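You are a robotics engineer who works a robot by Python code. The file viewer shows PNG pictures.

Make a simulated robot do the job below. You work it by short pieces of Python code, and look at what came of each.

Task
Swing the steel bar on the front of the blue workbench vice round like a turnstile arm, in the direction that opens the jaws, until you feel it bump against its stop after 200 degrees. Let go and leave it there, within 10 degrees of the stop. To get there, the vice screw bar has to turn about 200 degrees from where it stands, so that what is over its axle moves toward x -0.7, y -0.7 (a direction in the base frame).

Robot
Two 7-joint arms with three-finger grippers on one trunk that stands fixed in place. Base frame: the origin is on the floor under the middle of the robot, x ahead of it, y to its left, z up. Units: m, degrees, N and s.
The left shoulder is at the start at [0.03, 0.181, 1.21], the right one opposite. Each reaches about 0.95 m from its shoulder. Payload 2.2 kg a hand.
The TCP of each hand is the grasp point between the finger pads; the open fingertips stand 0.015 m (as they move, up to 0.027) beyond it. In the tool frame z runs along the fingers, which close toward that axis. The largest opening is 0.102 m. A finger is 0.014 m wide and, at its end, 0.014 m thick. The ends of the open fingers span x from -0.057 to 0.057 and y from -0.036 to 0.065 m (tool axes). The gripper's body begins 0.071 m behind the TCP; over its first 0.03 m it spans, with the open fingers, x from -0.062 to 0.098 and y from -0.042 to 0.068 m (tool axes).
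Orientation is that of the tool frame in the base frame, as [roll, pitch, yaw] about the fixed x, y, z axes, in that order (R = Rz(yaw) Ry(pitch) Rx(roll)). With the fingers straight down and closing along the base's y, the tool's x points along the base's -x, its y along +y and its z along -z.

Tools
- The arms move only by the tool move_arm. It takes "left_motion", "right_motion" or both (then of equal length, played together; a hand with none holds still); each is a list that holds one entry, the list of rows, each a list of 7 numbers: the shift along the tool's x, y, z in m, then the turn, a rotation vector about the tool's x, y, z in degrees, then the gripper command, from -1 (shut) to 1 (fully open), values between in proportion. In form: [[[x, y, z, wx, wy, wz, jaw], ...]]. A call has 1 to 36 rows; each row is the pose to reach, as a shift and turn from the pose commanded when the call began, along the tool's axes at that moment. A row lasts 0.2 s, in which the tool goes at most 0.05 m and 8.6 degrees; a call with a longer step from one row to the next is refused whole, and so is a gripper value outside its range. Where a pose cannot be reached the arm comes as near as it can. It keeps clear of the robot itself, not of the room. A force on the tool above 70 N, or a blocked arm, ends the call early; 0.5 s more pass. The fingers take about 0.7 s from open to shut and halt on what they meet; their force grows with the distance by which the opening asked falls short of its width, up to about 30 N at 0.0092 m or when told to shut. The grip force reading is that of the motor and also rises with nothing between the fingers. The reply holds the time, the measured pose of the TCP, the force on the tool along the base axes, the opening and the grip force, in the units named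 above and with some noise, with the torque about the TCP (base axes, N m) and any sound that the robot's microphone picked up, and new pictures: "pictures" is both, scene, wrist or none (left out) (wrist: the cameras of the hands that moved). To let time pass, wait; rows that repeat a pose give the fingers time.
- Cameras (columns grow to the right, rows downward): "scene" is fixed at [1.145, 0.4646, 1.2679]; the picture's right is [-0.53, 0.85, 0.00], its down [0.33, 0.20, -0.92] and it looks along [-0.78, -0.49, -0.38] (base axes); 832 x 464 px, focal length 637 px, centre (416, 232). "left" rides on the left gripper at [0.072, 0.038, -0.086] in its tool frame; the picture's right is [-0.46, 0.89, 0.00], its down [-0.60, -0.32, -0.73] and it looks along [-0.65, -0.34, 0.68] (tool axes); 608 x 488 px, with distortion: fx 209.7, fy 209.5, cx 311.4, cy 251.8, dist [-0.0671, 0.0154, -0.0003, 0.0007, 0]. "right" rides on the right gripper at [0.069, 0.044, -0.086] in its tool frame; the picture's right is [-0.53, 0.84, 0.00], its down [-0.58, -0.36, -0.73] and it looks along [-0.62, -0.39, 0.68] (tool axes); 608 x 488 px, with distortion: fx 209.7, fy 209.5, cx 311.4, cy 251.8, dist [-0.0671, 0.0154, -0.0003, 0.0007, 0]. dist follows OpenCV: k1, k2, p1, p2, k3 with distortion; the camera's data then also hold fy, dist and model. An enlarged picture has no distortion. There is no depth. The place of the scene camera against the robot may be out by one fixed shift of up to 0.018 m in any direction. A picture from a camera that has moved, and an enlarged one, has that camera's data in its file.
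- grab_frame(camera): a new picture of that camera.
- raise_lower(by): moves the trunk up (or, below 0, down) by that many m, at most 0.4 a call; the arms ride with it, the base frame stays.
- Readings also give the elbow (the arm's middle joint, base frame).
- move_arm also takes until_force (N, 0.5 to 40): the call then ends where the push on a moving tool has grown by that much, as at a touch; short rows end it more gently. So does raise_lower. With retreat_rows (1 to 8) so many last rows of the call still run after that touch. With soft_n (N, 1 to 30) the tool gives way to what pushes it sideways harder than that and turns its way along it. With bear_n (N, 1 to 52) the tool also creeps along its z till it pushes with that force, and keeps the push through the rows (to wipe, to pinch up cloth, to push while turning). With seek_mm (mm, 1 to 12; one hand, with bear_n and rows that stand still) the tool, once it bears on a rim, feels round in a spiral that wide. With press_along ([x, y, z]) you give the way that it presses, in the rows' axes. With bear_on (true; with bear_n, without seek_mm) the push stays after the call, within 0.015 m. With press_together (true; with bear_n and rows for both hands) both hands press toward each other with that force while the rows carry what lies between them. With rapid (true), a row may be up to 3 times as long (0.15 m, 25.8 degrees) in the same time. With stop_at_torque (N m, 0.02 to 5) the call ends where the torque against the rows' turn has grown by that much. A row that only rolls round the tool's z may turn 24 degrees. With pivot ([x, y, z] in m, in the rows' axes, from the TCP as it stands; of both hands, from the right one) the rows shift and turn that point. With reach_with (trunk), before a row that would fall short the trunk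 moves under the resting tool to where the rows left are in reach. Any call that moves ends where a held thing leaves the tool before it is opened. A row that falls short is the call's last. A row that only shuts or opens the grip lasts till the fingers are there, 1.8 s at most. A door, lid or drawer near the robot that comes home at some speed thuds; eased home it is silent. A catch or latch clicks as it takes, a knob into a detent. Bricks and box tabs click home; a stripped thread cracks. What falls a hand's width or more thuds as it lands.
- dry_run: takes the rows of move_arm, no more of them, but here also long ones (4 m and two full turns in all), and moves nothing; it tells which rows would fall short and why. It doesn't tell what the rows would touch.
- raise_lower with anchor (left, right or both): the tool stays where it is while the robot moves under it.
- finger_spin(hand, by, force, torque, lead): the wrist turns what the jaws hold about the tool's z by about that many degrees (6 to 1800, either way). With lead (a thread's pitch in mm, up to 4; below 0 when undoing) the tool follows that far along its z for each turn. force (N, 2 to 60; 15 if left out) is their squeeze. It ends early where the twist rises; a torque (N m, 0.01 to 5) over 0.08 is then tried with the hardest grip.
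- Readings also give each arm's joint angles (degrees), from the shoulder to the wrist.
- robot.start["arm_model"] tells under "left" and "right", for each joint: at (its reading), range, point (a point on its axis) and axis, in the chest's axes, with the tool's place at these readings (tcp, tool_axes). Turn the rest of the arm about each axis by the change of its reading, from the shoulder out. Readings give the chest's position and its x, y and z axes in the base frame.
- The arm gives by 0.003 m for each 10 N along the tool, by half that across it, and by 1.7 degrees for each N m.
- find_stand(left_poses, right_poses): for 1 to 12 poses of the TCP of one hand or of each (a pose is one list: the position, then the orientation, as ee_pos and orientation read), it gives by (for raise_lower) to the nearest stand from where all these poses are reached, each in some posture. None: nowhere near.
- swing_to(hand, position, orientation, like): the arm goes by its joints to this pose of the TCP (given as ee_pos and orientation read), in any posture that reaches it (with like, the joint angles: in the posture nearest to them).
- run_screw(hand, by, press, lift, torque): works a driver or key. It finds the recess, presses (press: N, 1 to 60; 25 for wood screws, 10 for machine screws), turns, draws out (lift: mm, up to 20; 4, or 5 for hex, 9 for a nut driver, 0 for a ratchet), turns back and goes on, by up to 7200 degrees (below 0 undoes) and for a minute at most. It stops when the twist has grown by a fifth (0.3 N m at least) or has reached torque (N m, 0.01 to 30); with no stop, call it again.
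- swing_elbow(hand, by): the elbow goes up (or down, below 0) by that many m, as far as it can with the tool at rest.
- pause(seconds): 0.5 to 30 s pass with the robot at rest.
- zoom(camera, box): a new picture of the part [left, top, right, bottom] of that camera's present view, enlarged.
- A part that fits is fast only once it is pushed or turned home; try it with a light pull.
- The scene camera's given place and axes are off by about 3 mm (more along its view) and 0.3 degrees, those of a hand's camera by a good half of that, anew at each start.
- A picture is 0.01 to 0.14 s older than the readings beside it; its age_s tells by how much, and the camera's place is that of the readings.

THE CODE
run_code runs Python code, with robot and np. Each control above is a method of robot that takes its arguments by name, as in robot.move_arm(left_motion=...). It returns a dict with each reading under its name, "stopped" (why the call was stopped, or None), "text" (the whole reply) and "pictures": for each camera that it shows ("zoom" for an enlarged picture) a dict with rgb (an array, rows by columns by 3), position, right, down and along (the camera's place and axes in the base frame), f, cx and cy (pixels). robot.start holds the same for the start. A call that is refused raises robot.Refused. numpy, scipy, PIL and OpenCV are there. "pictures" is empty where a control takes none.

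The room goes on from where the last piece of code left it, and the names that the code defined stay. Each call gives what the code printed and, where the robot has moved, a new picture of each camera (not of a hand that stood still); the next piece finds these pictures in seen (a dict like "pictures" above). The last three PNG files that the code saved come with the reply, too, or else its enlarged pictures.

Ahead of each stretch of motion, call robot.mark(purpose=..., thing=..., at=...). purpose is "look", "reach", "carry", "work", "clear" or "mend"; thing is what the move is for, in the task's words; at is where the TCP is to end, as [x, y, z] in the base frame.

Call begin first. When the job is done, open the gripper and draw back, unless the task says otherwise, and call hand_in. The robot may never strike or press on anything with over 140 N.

Request:
begin()

```text
The code runs in /workdir/runs/start0.
time: 0.0
left_ee_pos: [0.4784, 0.3338, 1.0967]
left_orientation: [179.9, 0.0, -179.9]
left_contact_force: [0.0, 0.2, 0.3]
left_torque: [-0.02, 0.02, -0.02]
left_gripper_width: 0.1
left_finger_force: 0.0
left_joint angles: [13.0, 15.0, 7.3, 104.2, -25.2, 51.5, 2.5]
left_elbow: [0.1794, 0.3281, 1.5192]
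right_ee_pos: [0.6199, -0.2234, 1.0771]
right_orientation: [180.0, -0.1, -180.0]
right_contact_force: [-0.6, 0.0, 0.2]
right_torque: [-0.01, 0.02, -0.03]
right_gripper_width: 0.0996
right_finger_force: 0.0
right_joint angles: [0.6, 41.5, -1.9, 82.7, -23.4, 59.6, 11.6]
right_elbow: [0.3026, -0.274, 1.4544]
trunk travel left (down, up): [-0.294, 0.246]
chest position: [0.0056, 0.0008, 1.2087]
chest axes: [[1.0, 0.0004, -0.0034], [-0.0004, 1.0, -0.0004], [0.0034, 0.0004, 1.0]]
at 0 s; pictures: scene, right, left
```

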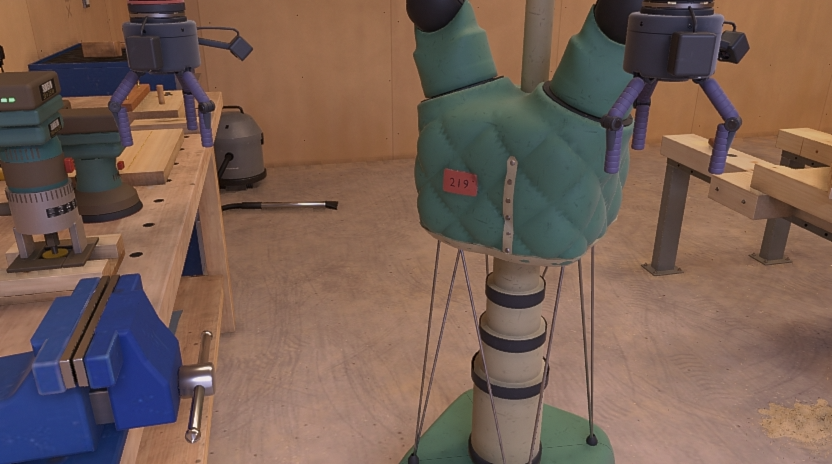

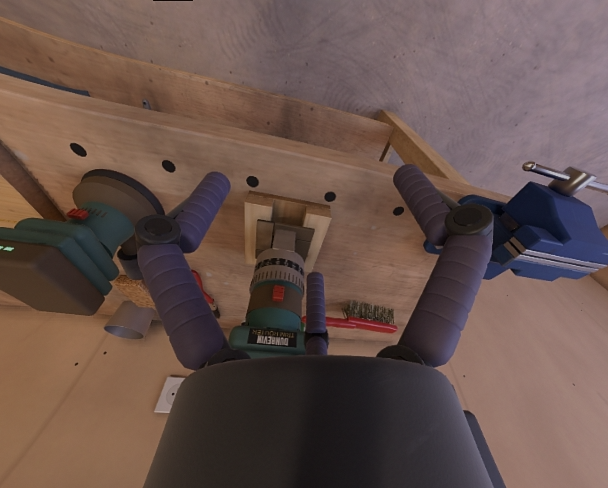

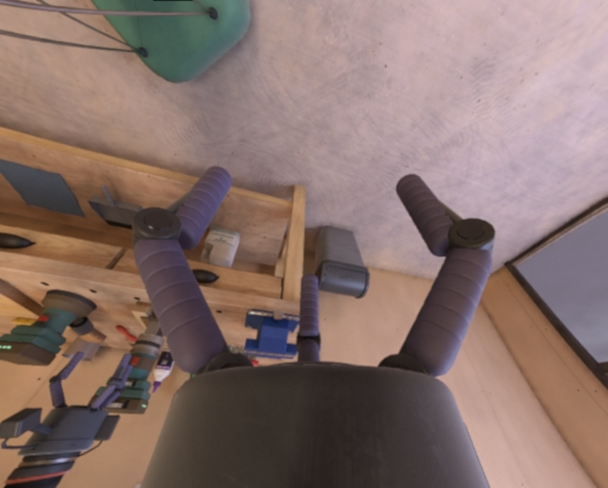

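```python
import pprint
s=robot.start
for k,v in s.items():
    if k not in('pictures',): print(k, v)
for c,p in s['pictures'].items():
    print(c,{k:v for k,v in p.items() if k!='rgb'})
from PIL import Image
z1=robot.zoom(camera='scene',box=[130,315,270,455])
z2=robot.zoom(camera='right',box=[488,130,608,250])
z3=robot.zoom(camera='left',box=[225,280,325,380])
for i,z in enumerate((z1,z2,z3)):
    p=z['pictures']['zoom']; print({k:v for k,v in p.items() if k!='rgb'},p['rgb'].shape)
    Image.fromarray(p['rgb']).save(f'z{i}.png')
```

```text
stopped None
text time: 0.0
left_ee_pos: [0.4784, 0.3338, 1.0967]
left_orientation: [179.9, 0.0, -179.9]
left_contact_force: [0.0, 0.2, 0.3]
left_torque: [-0.02, 0.02, -0.02]
left_gripper_width: 0.1
left_finger_force: 0.0
left_joint angles: [13.0, 15.0, 7.3, 104.2, -25.2, 51.5, 2.5]
left_elbow: [0.1794, 0.3281, 1.5192]
right_ee_pos: [0.6199, -0.2234, 1.0771]
right_orientation: [180.0, -0.1, -180.0]
right_contact_force: [-0.6, 0.0, 0.2]
right_torque: [-0.01, 0.02, -0.03]
right_gripper_width: 0.0996
right_finger_force: 0.0
right_joint angles: [0.6, 41.5, -1.9, 82.7, -23.4, 59.6, 11.6]
right_elbow: [0.3026, -0.274, 1.4544]
trunk travel left (down, up): [-0.294, 0.246]
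chest position: [0.0056, 0.0008, 1.2087]
chest axes: [[1.0, 0.0004, -0.0034], [-0.0004, 1.0, -0.0004], [0.0034, 0.0004, 1.0]]
time 0.0
left_ee_pos [0.4784, 0.3338, 1.0967]
left_orientation [179.9, 0.0, -179.9]
left_contact_force [0.0, 0.2, 0.3]
left_torque [-0.02, 0.02, -0.02]
left_gripper_width 0.1
left_finger_force 0.0
left_joint angles [13.0, 15.0, 7.3, 104.2, -25.2, 51.5, 2.5]
left_elbow [0.1794, 0.3281, 1.5192]
right_ee_pos [0.6199, -0.2234, 1.0771]
right_orientation [180.0, -0.1, -180.0]
right_contact_force [-0.6, 0.0, 0.2]
right_torque [-0.01, 0.02, -0.03]
right_gripper_width 0.0996
right_finger_force 0.0
right_joint angles [0.6, 41.5, -1.9, 82.7, -23.4, 59.6, 11.6]
right_elbow [0.3026, -0.274, 1.4544]
trunk travel left (down, up) [-0.294, 0.246]
chest position [0.0056, 0.0008, 1.2087]
chest axes [[1.0, 0.0004, -0.0034], [-0.0004, 1.0, -0.0004], [0.0034, 0.0004, 1.0]]
arm_model {'left': {'at': [12.98, 15.01, 7.33, 104.18, -25.24, 51.5, 2.55], 'range': [[-129.0, 129.0], [-84.0, 118.0], [-26.0, 95.0], [2.0, 147.0], [-164.0, 164.0], [-115.0, 115.0], [-172.0, 172.0]], 'point': [[0.0265, 0.1234, -0.1559], [0.0259, 0.1808, 0.0015], [0.0726, 0.253, 0.1678], [0.1757, 0.3298, 0.3091], [0.2845, 0.3412, 0.2678], [0.4691, 0.3332, 0.1225], [0.4695, 0.3332, 0.0525]], 'axis': [[-0.0032, 0.3426, 0.9395], [-0.2235, 0.9155, -0.3346], [-0.2235, 0.9155, -0.3346], [-0.2235, 0.9155, -0.3346], [-0.7853, 0.0342, 0.6182], [0.044, 0.999, 0.0006], [-0.0056, -0.0004, 1.0]], 'slides': [False, False, False, False, False, False, False], 'tcp': [0.4704, 0.3333, -0.106], 'tool_axes': [[-1.0, -0.0004, -0.0056], [-0.0004, 1.0, 0.0004], [0.0056, 0.0004, -1.0]]}, 'right': {'at': [0.61, 41.47, -1.94, 82.66, -23.39, 59.63, 11.6], 'range': [[-129.0, 129.0], [-84.0, 118.0], [-26.0, 95.0], [2.0, 147.0], [-164.0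, 164.0], [-115.0, 115.0], [-172.0, 172.0]], 'point': [[0.0265, -0.1242, -0.156], [0.0259, -0.1817, 0.0014], [0.1495, -0.2311, 0.1331], [0.2975, -0.2738, 0.2459], [0.4115, -0.2658, 0.2208], [0.6107, -0.2248, 0.1031], [0.6111, -0.2248, 0.0331]], 'axis': [[0.0032, 0.3433, -0.9393], [0.0095, 0.9392, 0.3433], [0.0095, 0.9392, 0.3433], [0.0095, 0.9392, 0.3433], [0.8479, 0.1744, -0.5006], [-0.2017, 0.9795, -0.0004], [0.0056, 0.0007, -1.0]], 'slides': [False, False, False, False, False, False, False], 'tcp': [0.612, -0.2247, -0.1254], 'tool_axes': [[-1.0, -0.0005, -0.0056], [-0.0006, 1.0, 0.0007], [0.0056, 0.0007, -1.0]]}}
scene {'position': array([1.145 , 0.4646, 1.2679]), 'right': array([-0.53 ,  0.848,  0.   ]), 'down': array([ 0.3257,  0.2036, -0.9233]), 'along': array([-0.783 , -0.4893, -0.3841]), 'f': 637.4, 'cx': 416.0, 'cy': 232.0, 'age_s': 0.045}
right {'position': array([ 0.5512, -0.1788,  1.1642]), 'right': array([ 5.329e-01,  8.462e-01, -2.000e-04]), 'down': array([ 0.5768, -0.3631,  0.7317]), 'along': array([ 0.6191, -0.3901, -0.6816]), 'f': 209.7, 'cx': 311.4, 'cy': 251.8, 'fy': 209.5, 'dist': array([-0.0671,  0.0154, -0.0003,  0.0007,  0.    ]), 'model': 'radial', 'age_s': 0.044}
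left {'position': array([0.4048, 0.3738, 1.1831]), 'right': array([ 4.635e-01,  8.861e-01, -2.000e-04]), 'down': array([ 0.6043, -0.3159,  0.7314]), 'along': array([ 0.6481, -0.3392, -0.6819]), 'f': 209.7, 'cx': 311.4, 'cy': 251.8, 'fy': 209.5, 'dist': array([-0.0671,  0.0154, -0.0003,  0.0007,  0.    ]), 'model': 'radial', 'age_s': 0.033}
{'position': array([1.145 , 0.4646, 1.2679]), 'right': array([-0.53 ,  0.848,  0.   ]), 'down': array([ 0.3257,  0.2036, -0.9233]), 'along': array([-0.783 , -0.4893, -0.3841]), 'f': 2112.6, 'cx': 1131.9, 'cy': -275.1, 'age_s': 0.045} (464, 832, 3)
{'position': array([ 0.5512, -0.1788,  1.1642]), 'right': array([ 5.329e-01,  8.462e-01, -2.000e-04]), 'down': array([ 0.5768, -0.3631,  0.7317]), 'along': array([ 0.6191, -0.3901, -0.6816]), 'f': 790.1, 'cx': -643.6, 'cy': 493.0, 'age_s': 0.044} (486, 608, 3)
{'position': array([0.4048, 0.3738, 1.1831]), 'right': array([ 4.635e-01,  8.861e-01, -2.000e-04]), 'down': array([ 0.6043, -0.3159,  0.7314]), 'along': array([ 0.6481, -0.3392, -0.6819]), 'f': 973.4, 'cx': 479.9, 'cy': -131.2, 'age_s': 0.033} (486, 608, 3)
at 0 s; pictures: z0.png, z1.png, z2.png
```

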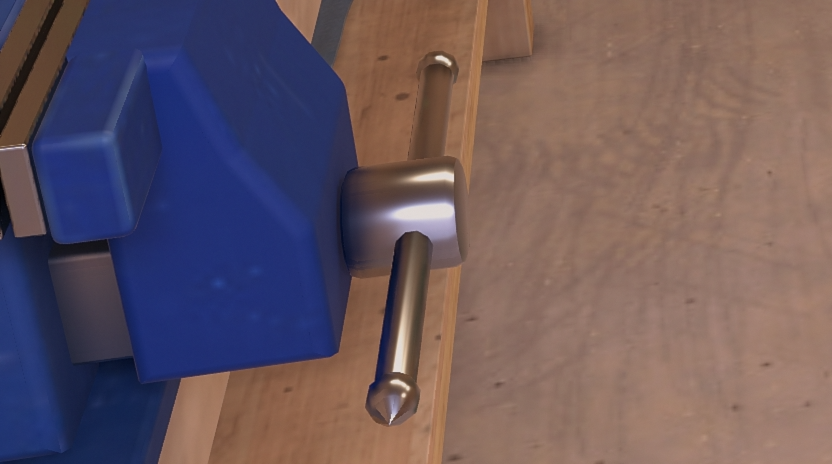

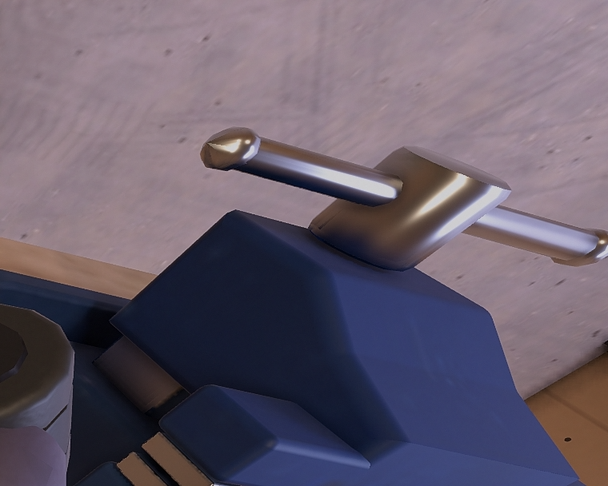

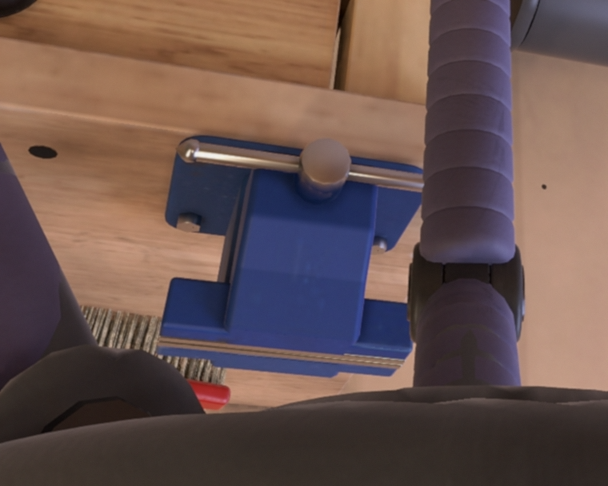

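```python
Z=[z['pictures']['zoom'] for z in (z1,z2,z3)]
def ray(p,u,v):
    d=np.array(p['along'])+np.array(p['right'])*(u-p['cx'])/p['f']+np.array(p['down'])*(v-p['cy'])/p['f']
    return np.array(p['position']),d/np.linalg.norm(d)
def tri(rs):
    A=np.zeros((3,3));b=np.zeros(3)
    for o,d in rs:
        M=np.eye(3)-np.outer(d,d);A+=M;b+=M@o
    x=np.linalg.solve(A,b)
    return x,[round(float(np.linalg.norm(np.cross(x-o,d))),4) for o,d in rs]
def proj(p,x):
    d=np.array(x)-p['position'];z=d@p['along']
    return p['cx']+p['f']*(d@p['right'])/z,p['cy']+p['f']*(d@p['down'])/z
A,e=tri([ray(Z[0],438,68),ray(Z[1],231,149),ray(Z[2],189,151)]);print(A,e)
B,e=tri([ray(Z[0],393,398),ray(Z[1],584,246)]);print(B,e)
H,e=tri([ray(Z[0],461,210),ray(Z[1],458,168),ray(Z[2],325,160)]);print(H,e)
print((A+B)/2,B-A,np.linalg.norm(B-A))
for n,x in (('A',A),('B',B),('H',H)):
    print(n,[np.round(proj(p,x)) for p in Z],[round(float((x-p['position'])@p['along']),3) for p in Z])
z4=robot.zoom(camera='scene',box=[0,250,300,464]);z5=robot.zoom(camera='right',box=[420,130,608,300])
Image.fromarray(z4['pictures']['zoom']['rgb']).save('z0.png');Image.fromarray(z5['pictures']['zoom']['rgb']).save('z1.png')
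```

```text
[ 0.78369012 -0.01010836  0.92276435] [0.0017, 0.0019, 0.0009]
[0.89137523 0.09758306 0.92102345] [0.0019, 0.0019]
[0.82973019 0.05134785 0.92196353] [0.0016, 0.0018, 0.0011]
[0.83753268 0.04373735 0.9218939 ] [ 0.10768512  0.10769142 -0.0017409 ] 0.15230415692438537
A [array([444.,  65.]), array([225., 155.]), array([190., 150.])] [0.648, 0.243, 0.553]
B [array([402., 398.]), array([578., 252.]), array([448., 183.])] [0.511, 0.269, 0.588]
H [array([466., 206.]), array([451., 174.]), array([326., 159.])] [0.582, 0.248, 0.563]
at 0 s; pictures: z0.png, z1.png
```

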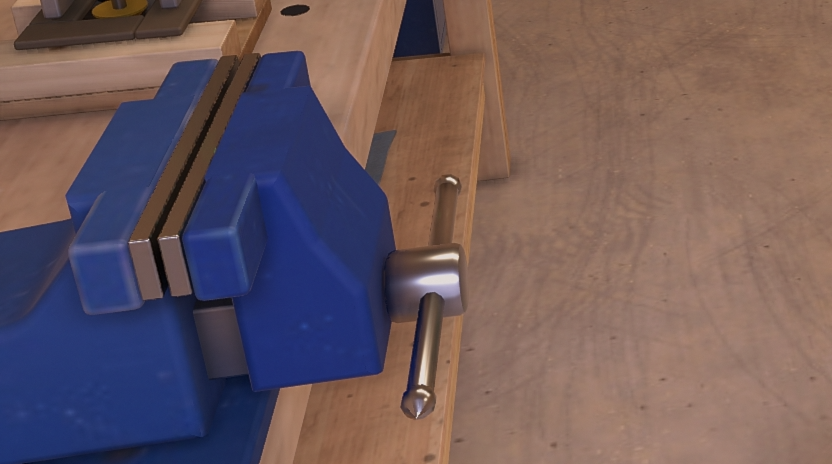

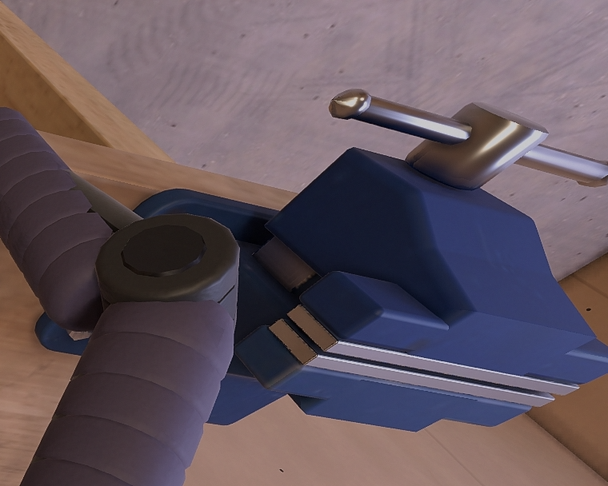

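```python
from scipy.spatial.transform import Rotation as Rot
from scipy.optimize import least_squares
np.set_printoptions(precision=4,suppress=True)
C=(A+B)/2
a=np.array([1,-1,0])/2**.5; up=np.array([0,0,1.]); u=np.cross(a,up)
loc=lambda x:np.array([(x-C)@u,(x-C)@up,(x-C)@a])
Z4=z4['pictures']['zoom'];Z5=z5['pictures']['zoom']
def onplane(r,p0,n):
    o,d=r;return o+d*((p0-o)@n)/(d@n)
# hub rear edge in the scene picture, on the hub's flank
print('hub rear',loc(onplane(ray(Z[0],343,222),C-0.015*u,u)), 'front',loc(onplane(ray(Z[0],456,222),C-0.015*u,u)))
# jaw direction
for zz in (0.97,0.98,0.99):
    p1=onplane(ray(Z4,182,236),np.array([0,0,zz]),up);p2=onplane(ray(Z4,259,54),np.array([0,0,zz]),up);d=p1-p2
    print(zz,np.degrees(np.arctan2(d[1],d[0])),loc(p1),loc(p2))
S=robot.start['pictures']['scene']
for zz in (0.84,0.86,0.88):
    p1=onplane(ray(S,124,460),np.array([0,0,zz]),up);p2=onplane(ray(S,221,95),np.array([0,0,zz]),up);d=p1-p2
    print('edge',zz,np.degrees(np.arctan2(d[1],d[0])),loc(p1),loc(p2))
R0=np.column_stack([u,-up,a])
def pose(th,phi,r=0.045,dep=-0.013,off=0.0):
    Rr=Rot.from_rotvec(a*np.radians(th)).as_matrix()
    p=C+Rr@(-u*r+up*off)+a*dep
    return p,Rr@Rot.from_rotvec(a*np.radians(phi)).as_matrix()@R0
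def p6(p,R):return [float(x) for x in p]+[float(x) for x in Rot.from_matrix(R).as_euler('xyz',degrees=True)]
for phi in (0,-60,-120):
    print(phi,robot.find_stand(left_poses=[p6(*pose(t,phi)) for t in (0,40,80,120,160,205)])['text'])
M=robot.start['arm_model']['left']
def fk(q,chest=np.array(robot.start['chest position']),ax=np.array(robot.start['chest axes']).T):
    R=np.eye(3);t=np.zeros(3);pts=[]
    for i in range(7):
        pt=np.array(M['point'][i]);w=np.array(M['axis'][i]);w=w/np.linalg.norm(w)
        pts.append(chest+ax@(R@pt+t))
        Ri=Rot.from_rotvec(w*np.radians(q[i]-M['at'][i])).as_matrix()
        t=t+R@(pt-Ri@pt);R=R@Ri
    return chest+ax@(R@np.array(M['tcp'])+t),ax@R@np.array(M['tool_axes']).T,pts
lo,hi=np.array(M['range']).T
def ik(p,R,q0,dz=0):
    ch=np.array(robot.start['chest position'])+[0,0,dz]
    def f(q):
        pp,RR,_=fk(q,ch)
        return np.r_[(pp-p)*1000,Rot.from_matrix(RR@R.T).as_rotvec()*300,(q-q0)*0.01]
    s=least_squares(f,np.clip(q0,lo+.1,hi-.1),bounds=(lo,hi))
    return s.x,np.linalg.norm(s.fun[:6])
for dz in (0,-0.1,-0.2):
  for phi in (0,-60,-120):
    q=np.array(M['at'])
    for t in (0,50,100,150,205):
        q,e=ik(*pose(t,phi),q,dz)
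        if t in(0,100,205):print(dz,phi,t,np.round(q),round(e,1))
```

```text
hub rear [-0.015   0.0103  0.0184] front [-0.015   0.0057 -0.0098]
0.97 45.53955011432989 [-0.0206  0.0481  0.0862] [0.1386 0.0481 0.0877]
0.98 45.53955011432987 [-0.0372  0.0581  0.0806] [0.1167 0.0581 0.0821]
0.99 45.53955011432988 [-0.0538  0.0681  0.075 ] [0.0947 0.0681 0.0764]
edge 0.84 45.12543360644695 [ 0.0054 -0.0819  0.0813] [ 1.9025 -0.0819  0.0855]
edge 0.86 45.12543360644695 [-0.0189 -0.0619  0.0737] [ 1.7896 -0.0619  0.0777]
edge 0.88 45.125433606446954 [-0.0433 -0.0419  0.0662] [ 1.6766 -0.0419  0.07  ]
0 by: -0.2
-60 by: -0.2
-120 by: -0.2
0 0 0 [ 13. 110. -11.  18.  91.  54. -37.] 3.1
0 0 100 [  11.  118.  -14.    2.   85.   56. -124.] 36.0
0 0 205 [   1.  118.  -20.    2.   38.   40. -172.] 187.3
0 -60 0 [ 13. 110. -11.  18.  91.  54.  23.] 3.1
0 -60 100 [ 11. 118. -14.   2.  85.  56. -64.] 36.1
0 -60 205 [  11.  118.   -8.    2.   85.   55. -172.] 41.8
0 -120 0 [ 13. 110. -11.  18.  91.  54.  83.] 3.1
0 -120 100 [ 11. 118. -14.   2.  85.  56.  -4.] 36.0
0 -120 205 [  11.  118.   -5.    2.   91.   55. -120.] 35.1
-0.1 0 0 [ 11.  79.   6.  40.  99.  53. -48.] 0.0
-0.1 0 100 [   7.   56.   35.   38.  105.   50. -154.] 0.0
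-0.1 0 205 [  -7.   45.   68.    2.   32.   15. -172.] 185.7
-0.1 -60 0 [ 11.  81.   1.  43. 100.  53.  11.] 0.0
-0.1 -60 100 [  7.  59.  25.  48. 108.  51. -97.] 0.0
-0.1 -60 205 [   7.   66.   49.    2.   85.   50. -172.] 52.4
-0.1 -120 0 [ 11.  82.  -1.  45. 100.  53.  71.] 0.0
-0.1 -120 100 [  7.  62.  18.  53. 109.  52. -39.] 0.0
-0.1 -120 205 [   7.   60.   38.   37.  110.   53. -147.] 0.0
-0.2 0 0 [  8.  65.  10.  47.  99.  50. -45.] 0.0
-0.2 0 100 [   4.   45.   34.   45.  103.   47. -148.] 0.0
-0.2 0 205 [  -8.   32.   74.    2.   35.   20. -172.] 159.6
-0.2 -60 0 [  8.  68.   4.  52. 100.  50.  14.] 0.0
-0.2 -60 100 [  4.  49.  24.  54. 106.  47. -92.] 0.0
-0.2 -60 205 [   4.   45.   67.    2.   87.   46. -172.] 29.4
-0.2 -120 0 [  8.  69.   0.  54. 100.  50.  74.] 0.0
-0.2 -120 100 [  4.  51.  17.  59. 107.  48. -33.] 0.0
-0.2 -120 205 [   4.   47.   39.   47.  110.   49. -144.] 0.0
at 0 s; pictures: scene
```

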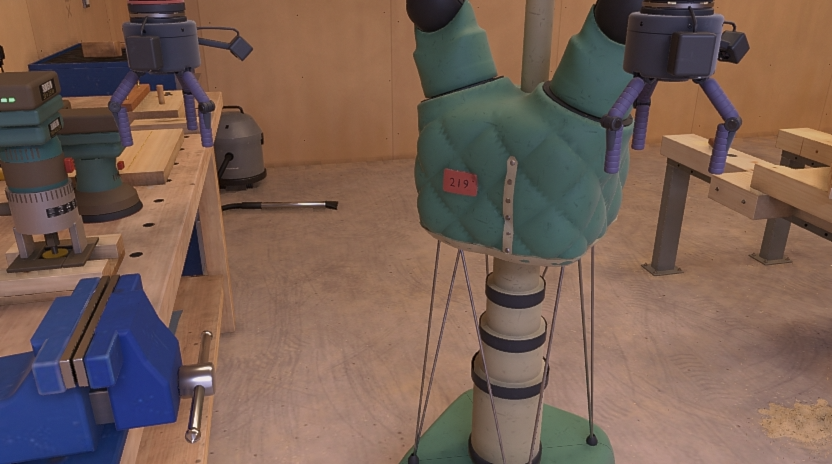

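```python
for dz in (-0.12,-0.2):
    q=np.array([13,55,7,65,-80,-55,75.])
    pp,RR=pose(0,60,r=0.046,dep=-0.08,off=-0.004)
    qpre,e=ik(pp,RR,q,dz);print(dz,'pre',np.round(qpre),e,pp)
    q=qpre
    for d in np.linspace(-0.08,-0.013,6):q,e=ik(*pose(0,60,r=0.046,dep=d,off=-0.004),q,dz)
    for t in range(0,211,10):
        q,e=ik(*pose(t,60,r=0.046,off=-0.004),q-[0,0,0,0,0,0,10],dz)
        if t%70==0:print(t,np.round(q),round(e,1))
    ch=np.array(robot.start['chest position'])+[0,0,dz]
    for s_ in np.linspace(0,1,7):
        p,R,_=fk(np.array(M['at'])*(1-s_)+qpre*s_,ch);print(round(s_,2),p,R[:,2],loc(p))
```

```text
-0.12 pre [ 15.  67.   9.  57. -78. -57.  63.] 0.0005182343653165136 [0.8135 0.1328 0.9179]
0 [ 10.  79.   2.  45. -80. -52.  71.] 0.0
70 [  8.  68.   6.  56. -75. -51.  -4.] 0.0
140 [  5.  62.  12.  65. -67. -52. -85.] 0.0
210 [   6.   67.   13.   62.  -65.  -54. -158.] 0.0
0.0 [0.4755 0.3342 0.981 ] [ 0.0022  0.     -1.    ] [ 0.0506  0.0591 -0.4614]
0.17 [0.5888 0.3504 0.9567] [ 0.3029  0.0664 -0.9507] [-0.041   0.0348 -0.3927]
0.33 [0.6904 0.3436 0.9449] [ 0.5736  0.0456 -0.8179] [-0.108  0.023 -0.316]
0.5 [0.7703 0.3124 0.9405] [ 0.7748 -0.0679 -0.6285] [-0.1425  0.0186 -0.2376]
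0.67 [0.8201 0.2609 0.9375] [ 0.8738 -0.2573 -0.4126] [-0.1412  0.0156 -0.1659]
0.83 [0.8347 0.1974 0.931 ] [ 0.8514 -0.4862 -0.1969] [-0.1066  0.0091 -0.1107]
1.0 [0.8135 0.1328 0.9179] [ 0.7071 -0.7071  0.    ] [-0.046 -0.004 -0.08 ]
-0.2 pre [ 12.  58.   8.  64. -79. -55.  67.] 0.00033860633386852487 [0.8135 0.1328 0.9179]
0 [  8.  69.   3.  52. -80. -50.  74.] 0.0
70 [  5.  60.   5.  60. -77. -48.   1.] 0.0
140 [  3.  53.  11.  69. -68. -49. -80.] 0.0
210 [   4.   57.   12.   68.  -65.  -51. -155.] 0.0
0.0 [0.4755 0.3342 0.901 ] [ 0.0022  0.     -1.    ] [ 0.0506 -0.0209 -0.4614]
0.17 [0.5841 0.3494 0.8867] [ 0.3075  0.0695 -0.949 ] [-0.0369 -0.0352 -0.3954]
0.33 [0.6825 0.342  0.8877] [ 0.5817  0.051  -0.8118] [-0.1013 -0.0342 -0.3205]
0.5 [0.761  0.3108 0.8979] [ 0.7844 -0.0613 -0.6173] [-0.1347 -0.024  -0.2429]
0.67 [0.8115 0.2595 0.9102] [ 0.8823 -0.2507 -0.3984] [-0.1342 -0.0116 -0.171 ]
0.83 [0.8291 0.1966 0.9184] [ 0.8566 -0.4816 -0.1854] [-0.1021 -0.0035 -0.1141]
1.0 [0.8135 0.1328 0.9179] [ 0.7071 -0.7071  0.    ] [-0.046 -0.004 -0.08 ]
at 0 s; pictures: none, as the robot has not moved
```

```python
pp,RR=pose(0,60,r=0.046,dep=-0.085,off=-0.004)
robot.mark(purpose='reach',thing='steel bar of the vice',at=[float(x) for x in pp])
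r=robot.raise_lower(by=-0.16,anchor='right');print(r['text'])
if r['stopped'] is None:
    P=p6(pp,RR)
    r=robot.swing_to(hand='left',position=P[:3],orientation=P[3:],like=[13,61,8,62,-79,-56,65]);print(r['text'])
```

```text
time: 2.9
left_ee_pos: [0.4784, 0.3342, 0.9375]
left_orientation: [179.9, 0.0, -179.9]
left_contact_force: [-0.2, -0.2, 1.0]
left_torque: [0.0, -0.04, -0.01]
left_gripper_width: 0.1
left_finger_force: 0.0
left_joint angles: [13.0, 14.7, 8.3, 103.5, -25.2, 51.6, 2.5]
left_elbow: [0.1829, 0.3305, 1.3553]
right_ee_pos: [0.6202, -0.2235, 1.0774]
right_orientation: [180.0, -0.1, -180.0]
right_contact_force: [0.2, 0.6, 0.0]
right_torque: [0.01, 0.02, 0.01]
right_gripper_width: 0.0996
right_finger_force: 0.2
right_joint angles: [-4.7, 39.4, -10.9, 73.3, -20.3, 80.4, 8.4]
right_elbow: [0.2665, -0.2614, 1.3322]
trunk travel left (down, up): [-0.134, 0.406]
chest position: [0.0038, -0.0002, 1.0503]
chest axes: [[1.0, 0.0, -0.0034], [0.0, 1.0, -0.0004], [0.0034, 0.0004, 1.0]]
time: 7.4
left_ee_pos: [0.8106, 0.1359, 0.9169]
left_orientation: [-90.2, 60.0, -135.0]
left_contact_force: [0.3, 0.2, -0.6]
left_torque: [0.03, -0.01, -0.02]
left_gripper_width: 0.1
left_finger_force: 0.0
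left_joint angles: [13.9, 61.8, 5.1, 65.6, -77.5, -56.5, 63.1]
left_elbow: [0.3727, 0.3052, 1.1375]
right_ee_pos: [0.6202, -0.2239, 1.0769]
right_orientation: [180.0, -0.1, -180.0]
right_contact_force: [-0.7, 0.3, -0.4]
right_torque: [0.0, -0.01, 0.03]
right_gripper_width: 0.0996
right_finger_force: 0.0
right_joint angles: [-4.8, 39.2, -10.9, 73.3, -20.3, 80.7, 8.4]
right_elbow: [0.2695, -0.2626, 1.3306]
trunk travel left (down, up): [-0.134, 0.406]
chest position: [0.0045, 0.0007, 1.0478]
chest axes: [[1.0, 0.0, -0.0041], [0.0, 1.0, -0.0002], [0.0041, 0.0002, 1.0]]
at 7 s; pictures: scene, left
```

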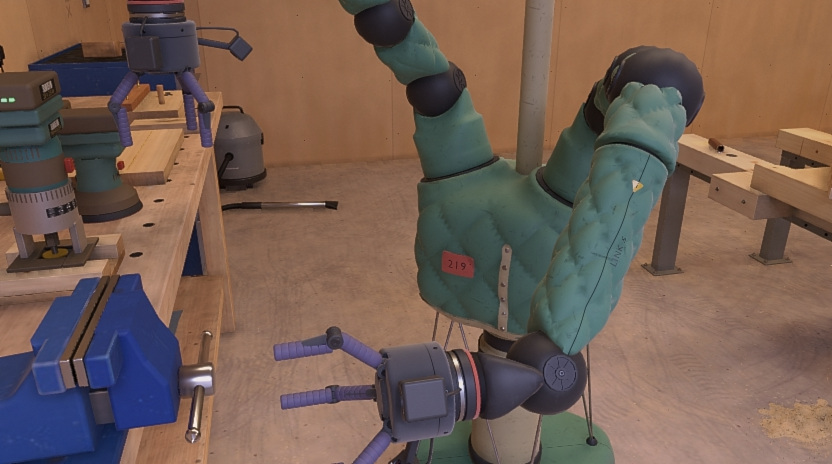

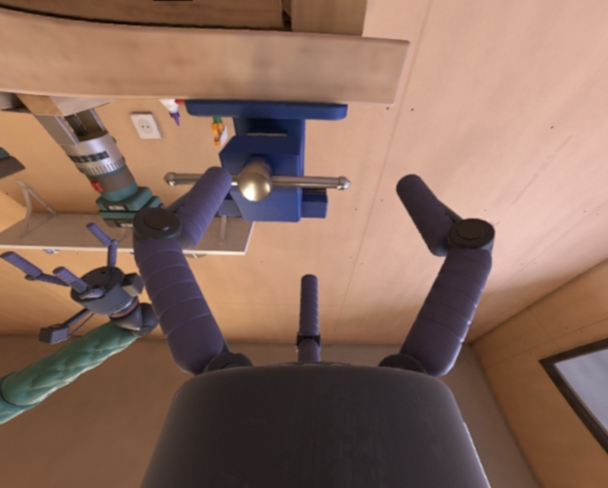

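```python
z6=robot.zoom(camera='left',box=[150,110,370,260]);Z6=z6['pictures']['zoom']
z7=robot.zoom(camera='scene',box=[160,310,400,464]);Z7=z7['pictures']['zoom']
import cv2
def show(p,pts,fn):
    im=p['rgb'].copy()
    for x in pts:
        c=proj(p,x);cv2.drawMarker(im,(int(round(c[0])),int(round(c[1]))),(0,255,0),cv2.MARKER_CROSS,8,1)
        print(np.round(c,1),end=' ')
    print();Image.fromarray(im).save(fn)
pc=np.array(r['left_ee_pos']);Rc=Rot.from_euler('xyz',r['left_orientation'],degrees=True).as_matrix()
tips=[pc+Rc@np.array(t) for t in ([0,.058,.015],[.05,-.029,.015],[-.05,-.029,.015])]
show(Z6,[A,B,H]+tips,'z0.png');show(Z7,[A,B,H]+tips,'z1.png')
def rows_from(p0,R_0,poses,jaws):
    out=[];prev=np.zeros(3)
    for (p,R),j in zip(poses,jaws):
        w=Rot.from_matrix(R_0.T@R).as_rotvec(degrees=True);n=np.linalg.norm(w)
        if n>1e-6:
            w2=w/n*(n-360)
            if np.linalg.norm(w2-prev)<np.linalg.norm(w-prev):w=w2
        prev=w
        out.append([float(x) for x in np.r_[R_0.T@(p-p0),w,j]])
    return out
ps=[pose(t,60,r=0.046,off=-0.004) for t in range(0,211,10)]
print(robot.dry_run(left_motion=[rows_from(pp,RR,ps,[0]*len(ps))])['text'])
```

```text
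[ 70.3 213.3] [537.5 225.4] [299.6 235.9] [701.6 236.5] [198.2 218.3] [440.2 489.3] 
[200.   74.3] [161.8 376.9] [220.7 202.5] [439.7 485.2] [424.8 260.2] [406.4 112. ] 
every row is in reach
at 7 s; pictures: scene, z0.png, z1.png
```

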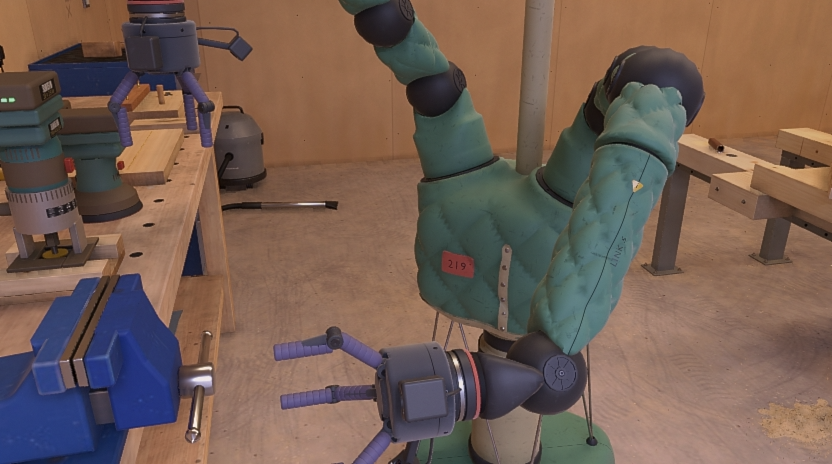

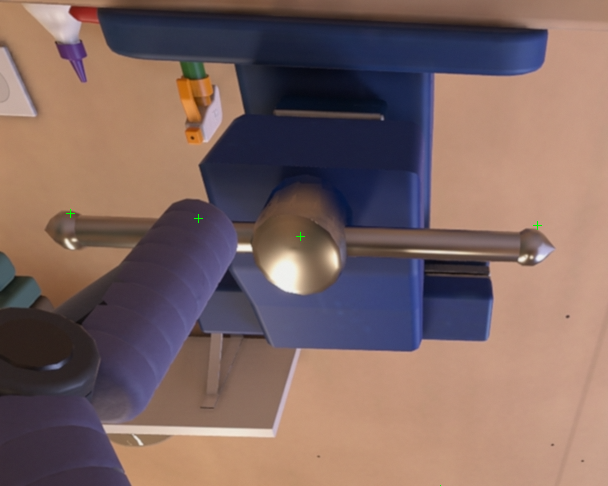

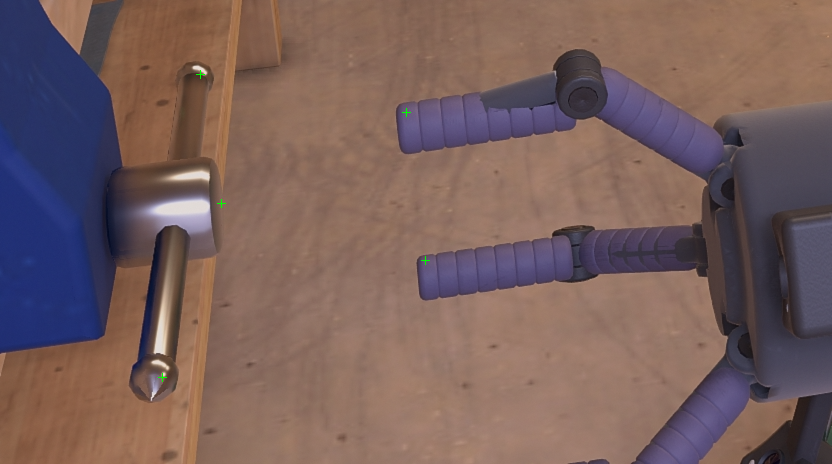

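```python
Z8=robot.zoom(camera='scene',box=[100,85,230,160])['pictures']['zoom']
pr=np.array(r['right_ee_pos']);Rr_=Rot.from_euler('xyz',r['right_orientation'],degrees=True).as_matrix()
TL=np.array([[0,.058,.015],[.0502,-.029,.015],[-.0502,-.029,.015]])
show(Z8,[pr+Rr_@t for t in TL],'z0.png')
Z9=robot.zoom(camera='left',box=[185,140,445,320])['pictures']['zoom']
show(Z9,[pc+Rc@t for t in TL],'z1.png')
p0=np.array(robot.start['left_ee_pos']);R00=Rot.from_euler('xyz',robot.start['left_orientation'],degrees=True).as_matrix()
S2=dict(S);S2['rgb']=cv2.resize(S['rgb'][110:190,595:735],None,fx=6,fy=6,interpolation=cv2.INTER_CUBIC);S2['f']=S['f']*6;S2['cx']=(S['cx']-595)*6;S2['cy']=(S['cy']-110)*6
show(S2,[p0+R00@t for t in TL],'z2.png')
```

```text
[702.2 370.6] [608.7 267.8] [213.8 366.5] 
[511.9 129.6] [ 79.7 113.2] [288.1 346.5] 
[698.9 366.4] [240.2 226.2] [ 82.8 361.3]
at 7 s; pictures: z0.png, z1.png, z2.png
```

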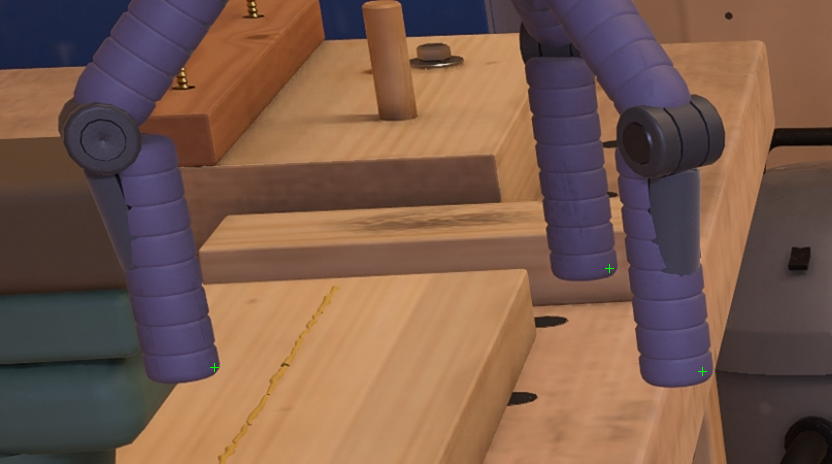

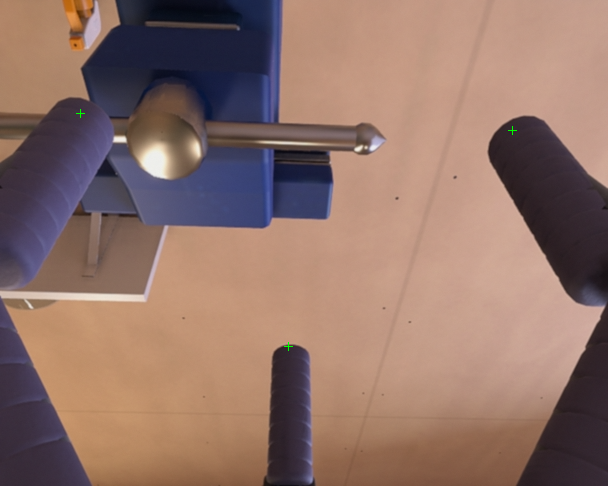

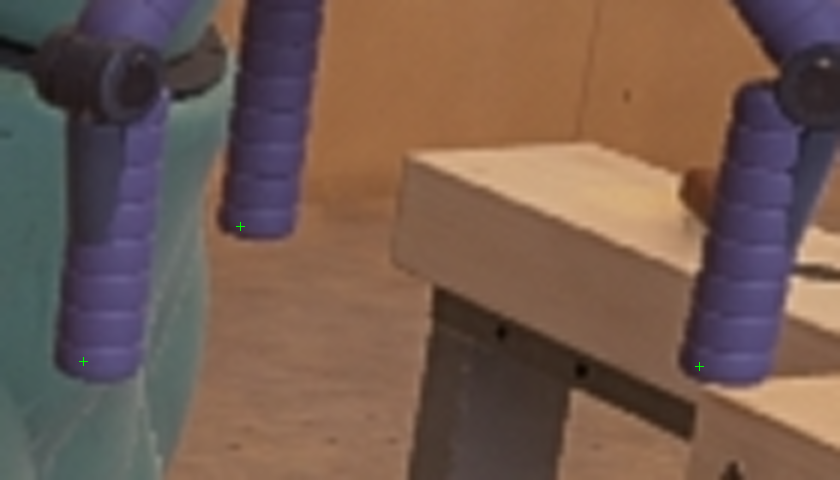

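```python
def adj(p,x):
    Rm=np.column_stack([p['right'],p['down'],p['along']])
    q=dict(p);q['position']=p['position']+Rm@x[:3]
    Rm=Rm@Rot.from_rotvec(x[3:6]).as_matrix();q['right'],q['down'],q['along']=Rm.T
    return q
known=[(0,Z8,pr+Rr_@TL[i],o,4) for i,o in enumerate([(677,380),(585,274),(183,376)])]
known+=[(0,S2,p0+R00@TL[i],o,4) for i,o in enumerate([(724,377),(257,232),(97,375)])]
known+=[(0,Z7,pc+Rc@TL[1],(421,278),2.5),(0,Z7,pc+Rc@TL[2],(400,128),2.5)]
known+=[(1,Z9,pc+Rc@TL[i],o,4) for i,o in enumerate([(516,139),(83,121),(291,352)])]
def unpack(x):
    c=x[18:21];h,t,L,d=x[21:25]
    b=np.array([np.cos(h)*np.cos(t),np.sin(h)*np.cos(t),np.sin(t)]);aa=np.array([np.sin(h),-np.cos(h),0])
    return c,c-L*b,c+L*b,c-d*aa
def res(x):
    c,A_,B_,H_=unpack(x);o=[]
    ob=known+[(0,Z[0],A_,(438,68),2),(0,Z[0],B_,(393,398),2),(0,Z[0],H_,(461,210),3),(2,Z[1],A_,(231,149),3),(2,Z[1],B_,(584,246),4),(2,Z[1],H_,(458,168),3),(1,Z[2],A_,(189,151),2),(1,Z[2],H_,(325,160),2),(1,Z6,A_,(68,231),2),(1,Z6,B_,(533,247),2),(1,Z6,H_,(298,254),3)]
    for k,p,X,uv,sg in ob:o+=list((np.array(proj(adj(p,x[6*k:6*k+6]),X))-uv)/sg)
    o+=list(x[0:3]/.01)+list(x[3:6]/.005)+list(x[6:9]/.0017)+list(x[9:12]/.003)+list(x[12:15]/.0017)+list(x[15:18]/.003)
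    return np.array(o)
sol=least_squares(res,np.r_[np.zeros(18),C,np.pi/4,0,.076,.011],x_scale='jac');X=sol.x
print(X[:18].reshape(3,6));print(X[18:21],np.degrees(X[21:23]),X[23:]);print(np.round(sol.fun,1))
print(np.sqrt(np.diag(np.linalg.inv(sol.jac.T@sol.jac)))[18:]);print('shift',loc(X[18:21]))
Sc=adj(Z[0],X[:6]);Cn=X[18:21]
for nm,uv,lat in (('hub rear',(343,222),-0.015),('face edge',(336,355),-0.034)):
    x=onplane(ray(Sc,*uv),Cn+lat*u,u);print(nm,(x-Cn)@a,(x-Cn)@up)
```

```text
[[-0.0024 -0.0016  0.0102  0.0017  0.0041  0.0007]
 [-0.0009 -0.0021 -0.0003 -0.0039 -0.0006 -0.0011]
 [ 0.0001  0.0007 -0.0008 -0.0005  0.0016  0.0015]]
[0.8344 0.0438 0.9258] [44.7313  0.0266] [0.0757 0.0109]
[ 0.7 -0.3  0.1  0.2  0.2 -0.3 -0.2 -0.1 -0.7  0.5  0.5 -0.9 -1.3  0.2
 -0.4  0.2 -0.  -0.4  0.4 -0.  -0.1 -0.4  0.5  0.   0.3  0.7  0.  -0.5
 -0.5 -0.5  0.6  0.9  0.1  0.1 -0.   0.3  0.1  1.1  0.5 -0.5 -0.8 -0.5
 -0.2  0.4 -0.2 -0.2  1.   0.3  0.8  0.1 -0.5 -1.3 -0.2 -1.3 -0.2 -0.4
  0.1  0.4 -0.5 -0.2  0.5  0.5]
[0.0005 0.0006 0.0005 0.004  0.0044 0.0004 0.0005]
shift [ 0.0022  0.0039 -0.0022]
hub rear 0.016479806639160717 0.010580770072138423
face edge 0.0198848950240455 -0.016372902597705852
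at 7 s; pictures: none, as the robot has not moved
```

```python
C=X[18:21].copy()
G=lambda t,dep=-0.016:pose(t,60,r=0.046,dep=dep,off=-0.004)
pg,Rg=G(0)
robot.mark(purpose='reach',thing='steel bar of the vice',at=[float(x) for x in pg])
ss=[0.1,0.3,0.55,0.78,0.93,1.0]
ps=[(pp+(pg-pp)*s_,Rg) for s_ in ss]+[(pg,Rg)]
r=robot.move_arm(left_motion=[rows_from(pp,RR,ps,[-0.06]*6+[-1])]);print(r['text']);print(pg)
Za=robot.zoom(camera='scene',box=[130,310,370,464])['pictures']['zoom'];Image.fromarray(Za['rgb']).save('z0.png')
```

```text
time: 9.9
left_ee_pos: [0.8565, 0.0867, 0.9219]
left_orientation: [-90.0, 60.0, -135.1]
left_contact_force: [-1.0, -1.0, 2.5]
left_torque: [0.02, -0.04, 0.02]
left_gripper_width: 0.0147
left_finger_force: 30.3
left_joint angles: [9.0, 71.6, 1.0, 53.3, -78.8, -51.6, 70.5]
left_elbow: [0.3923, 0.2636, 1.1046]
right_ee_pos: [0.6189, -0.2253, 1.0783]
right_orientation: [180.0, -0.1, -180.0]
right_contact_force: [-0.5, 0.3, 0.8]
right_torque: [0.01, 0.01, -0.01]
right_gripper_width: 0.0996
right_finger_force: 0.0
right_joint angles: [-4.8, 39.3, -10.9, 73.3, -20.3, 80.6, 8.4]
right_elbow: [0.2695, -0.2626, 1.3306]
left joints allow a turn about the tool's z of: [260.0, -100.0]
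trunk travel left (down, up): [-0.134, 0.406]
chest position: [0.0043, 0.0003, 1.0478]
chest axes: [[1.0, -0.0001, -0.0039], [0.0001, 1.0, 0.0002], [0.0039, -0.0002, 1.0]]
[0.8556 0.0876 0.9218]
at 10 s; pictures: scene, left, z0.png
```

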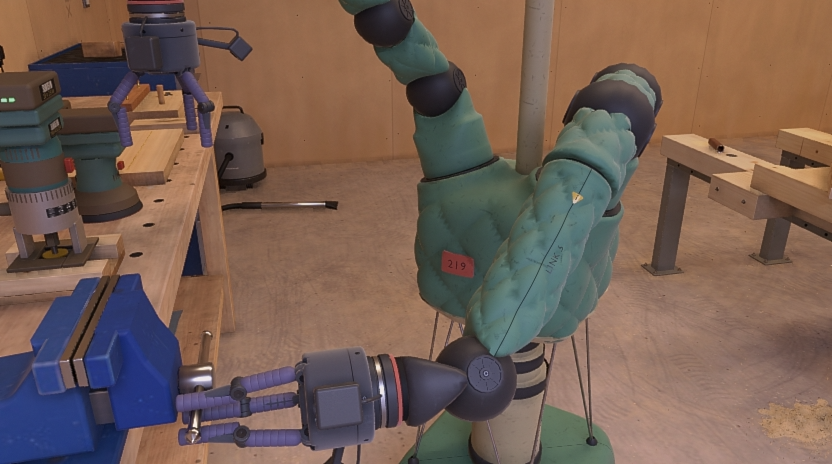

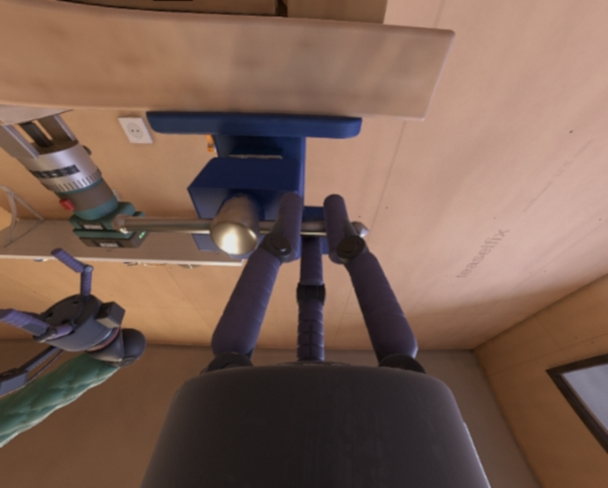

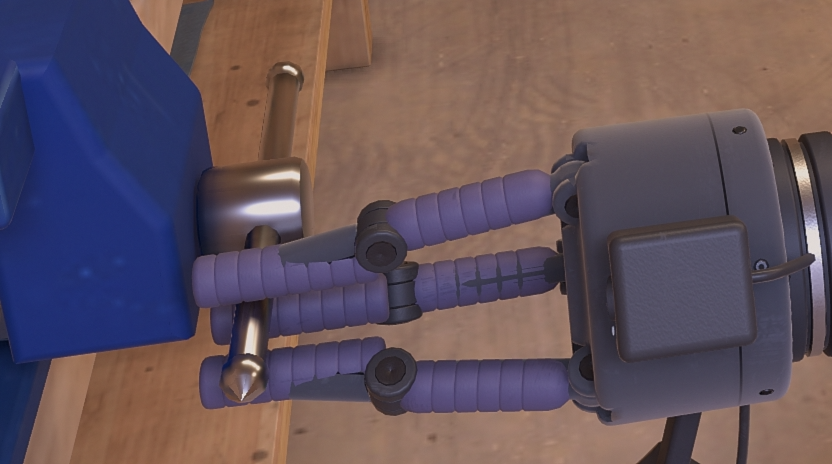

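```python
robot.mark(purpose='work',thing='steel bar of the vice',at=[float(x) for x in G(200)[0]])
def state(r):
    p=np.array(r['left_ee_pos']);R=Rot.from_euler('xyz',r['left_orientation'],degrees=True).as_matrix()
    v=R@Rg.T@(-u);th=np.degrees(np.arctan2(v@up,-v@u))%360
    F=np.array(r['left_contact_force']);T=np.array(r['left_torque'])
    l=loc(p);print('roll',round(th,1),'pos angle',round(np.degrees(np.arctan2(l[1],-l[0]))%360+4.97,1),'loc',l,'F rad,tan,ax',np.round([F@v,F@np.cross(a,v),F@a],1),'Tz',round(T@a,2),'axle torque',round((T+np.cross(p-C,F))@a,2),r['stopped'])
    return th
ths=[2,6]+list(range(12,175,6))+[179]
r=robot.move_arm(left_motion=[rows_from(pg,Rg,[G(t) for t in ths],[-1]*len(ths))],until_force=30);print(r['text']);state(r)
Za=robot.zoom(camera='scene',box=[130,310,370,464])['pictures']['zoom'];Image.fromarray(Za['rgb']).save('z0.png')
```

```text
time: 17.0
left_ee_pos: [0.7897, 0.0219, 0.9301]
left_orientation: [89.7, -59.2, 44.9]
left_contact_force: [-7.5, 0.6, 2.2]
left_torque: [-0.02, -0.01, -0.27]
left_gripper_width: 0.0147
left_finger_force: 30.1
left_joint angles: [4.1, 45.7, 39.5, 49.4, -68.1, -50.6, -120.8]
left_elbow: [0.3515, 0.2391, 1.1421]
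right_ee_pos: [0.6185, -0.2251, 1.0788]
right_orientation: [180.0, -0.1, -180.0]
right_contact_force: [-0.7, 0.2, 0.5]
right_torque: [-0.01, -0.02, -0.02]
right_gripper_width: 0.0996
right_finger_force: 0.0
right_joint angles: [-4.8, 39.4, -10.9, 73.1, -20.3, 80.7, 8.4]
right_elbow: [0.2716, -0.2634, 1.3316]
left joints allow a turn about the tool's z of: [70.0, -300.0]
trunk travel left (down, up): [-0.134, 0.406]
chest position: [0.0029, -0.0002, 1.0474]
chest axes: [[1.0, 0.0, -0.0029], [0.0, 1.0, 0.0001], [0.0029, -0.0001, 1.0]]
roll 179.2 pos angle 179.8 loc [ 0.0471  0.0043 -0.0162] F rad,tan,ax [ 4.9 -2.1 -5.7] Tz -0.01 axle torque -0.09 None
at 17 s; pictures: scene, left, z0.png
```

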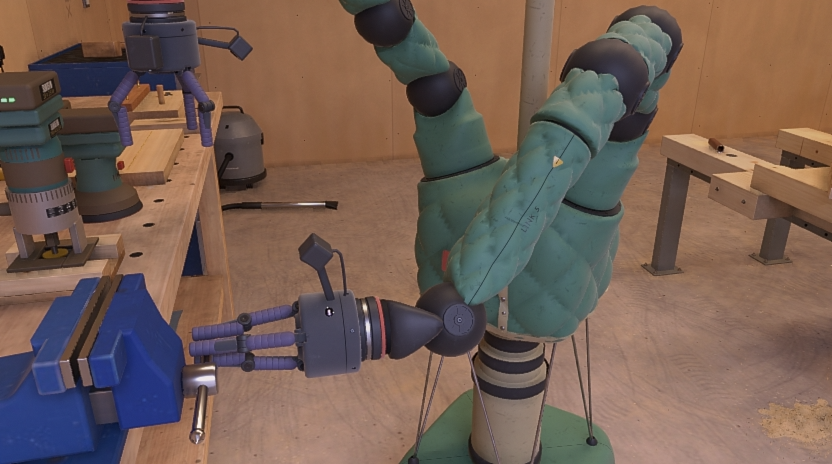

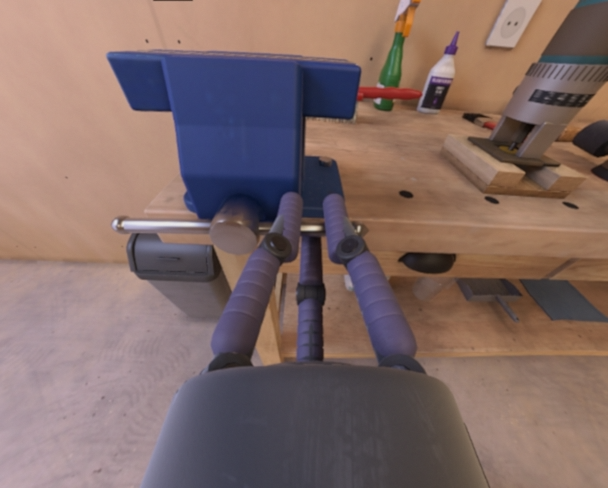

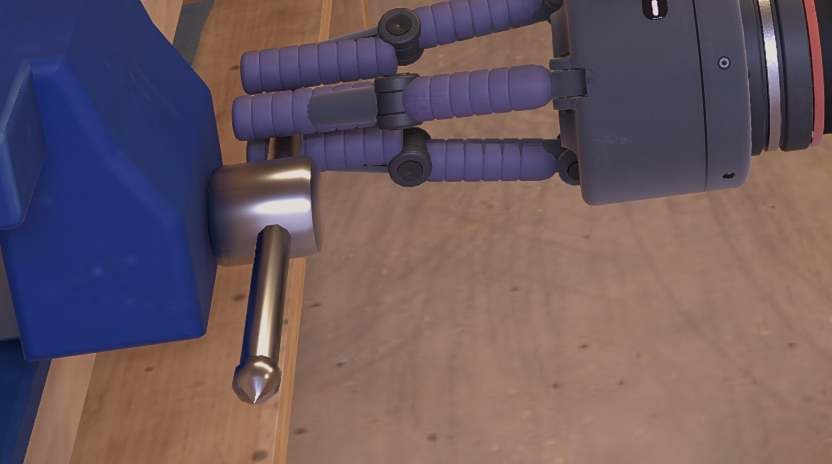

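```python
G2=lambda t:G(t,dep=-0.016-(t-179)*2.5e-5)
robot.mark(purpose='work',thing='steel bar of the vice',at=[float(x) for x in G2(200)[0]])
ths=[182,186,190,193,195,196.5]+list(range(198,213))
r=robot.move_arm(left_motion=[rows_from(*G(179),[G2(t) for t in ths],[-1]*len(ths))],until_force=9);print(r['text']);th=state(r)
Za=robot.zoom(camera='scene',box=[130,310,370,464])['pictures']['zoom'];Image.fromarray(Za['rgb']).save('z0.png')
```

```text
time: 21.6
left_ee_pos: [0.7913, 0.0262, 0.9053]
left_orientation: [-91.9, -88.1, -133.3]
left_contact_force: [-5.2, -1.1, 1.9]
left_torque: [0.05, 0.02, 0.1]
left_gripper_width: 0.0147
left_finger_force: 30.2
left_joint angles: [5.3, 47.7, 44.2, 41.9, -69.9, -51.0, -152.1]
left_elbow: [0.3501, 0.2337, 1.1166]
right_ee_pos: [0.6194, -0.2243, 1.0792]
right_orientation: [180.0, -0.1, -180.0]
right_contact_force: [0.2, -0.2, 0.0]
right_torque: [0.03, -0.02, -0.02]
right_gripper_width: 0.0996
right_finger_force: 0.0
right_joint angles: [-4.8, 39.2, -10.9, 73.3, -20.3, 80.6, 8.4]
right_elbow: [0.2711, -0.2596, 1.3261]
left joints allow a turn about the tool's z of: [30.0, -330.0]
trunk travel left (down, up): [-0.134, 0.406]
chest position: [0.0046, 0.0006, 1.0483]
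chest axes: [[1.0, 0.0, -0.0035], [0.0, 1.0, 0.0002], [0.0035, -0.0002, 1.0]]
roll 211.9 pos angle 210.5 loc [ 0.0429 -0.0205 -0.0181] F rad,tan,ax [ 2.8 -4.  -2.9] Tz 0.02 axle torque -0.15 None
at 22 s; pictures: scene, left, z0.png
```

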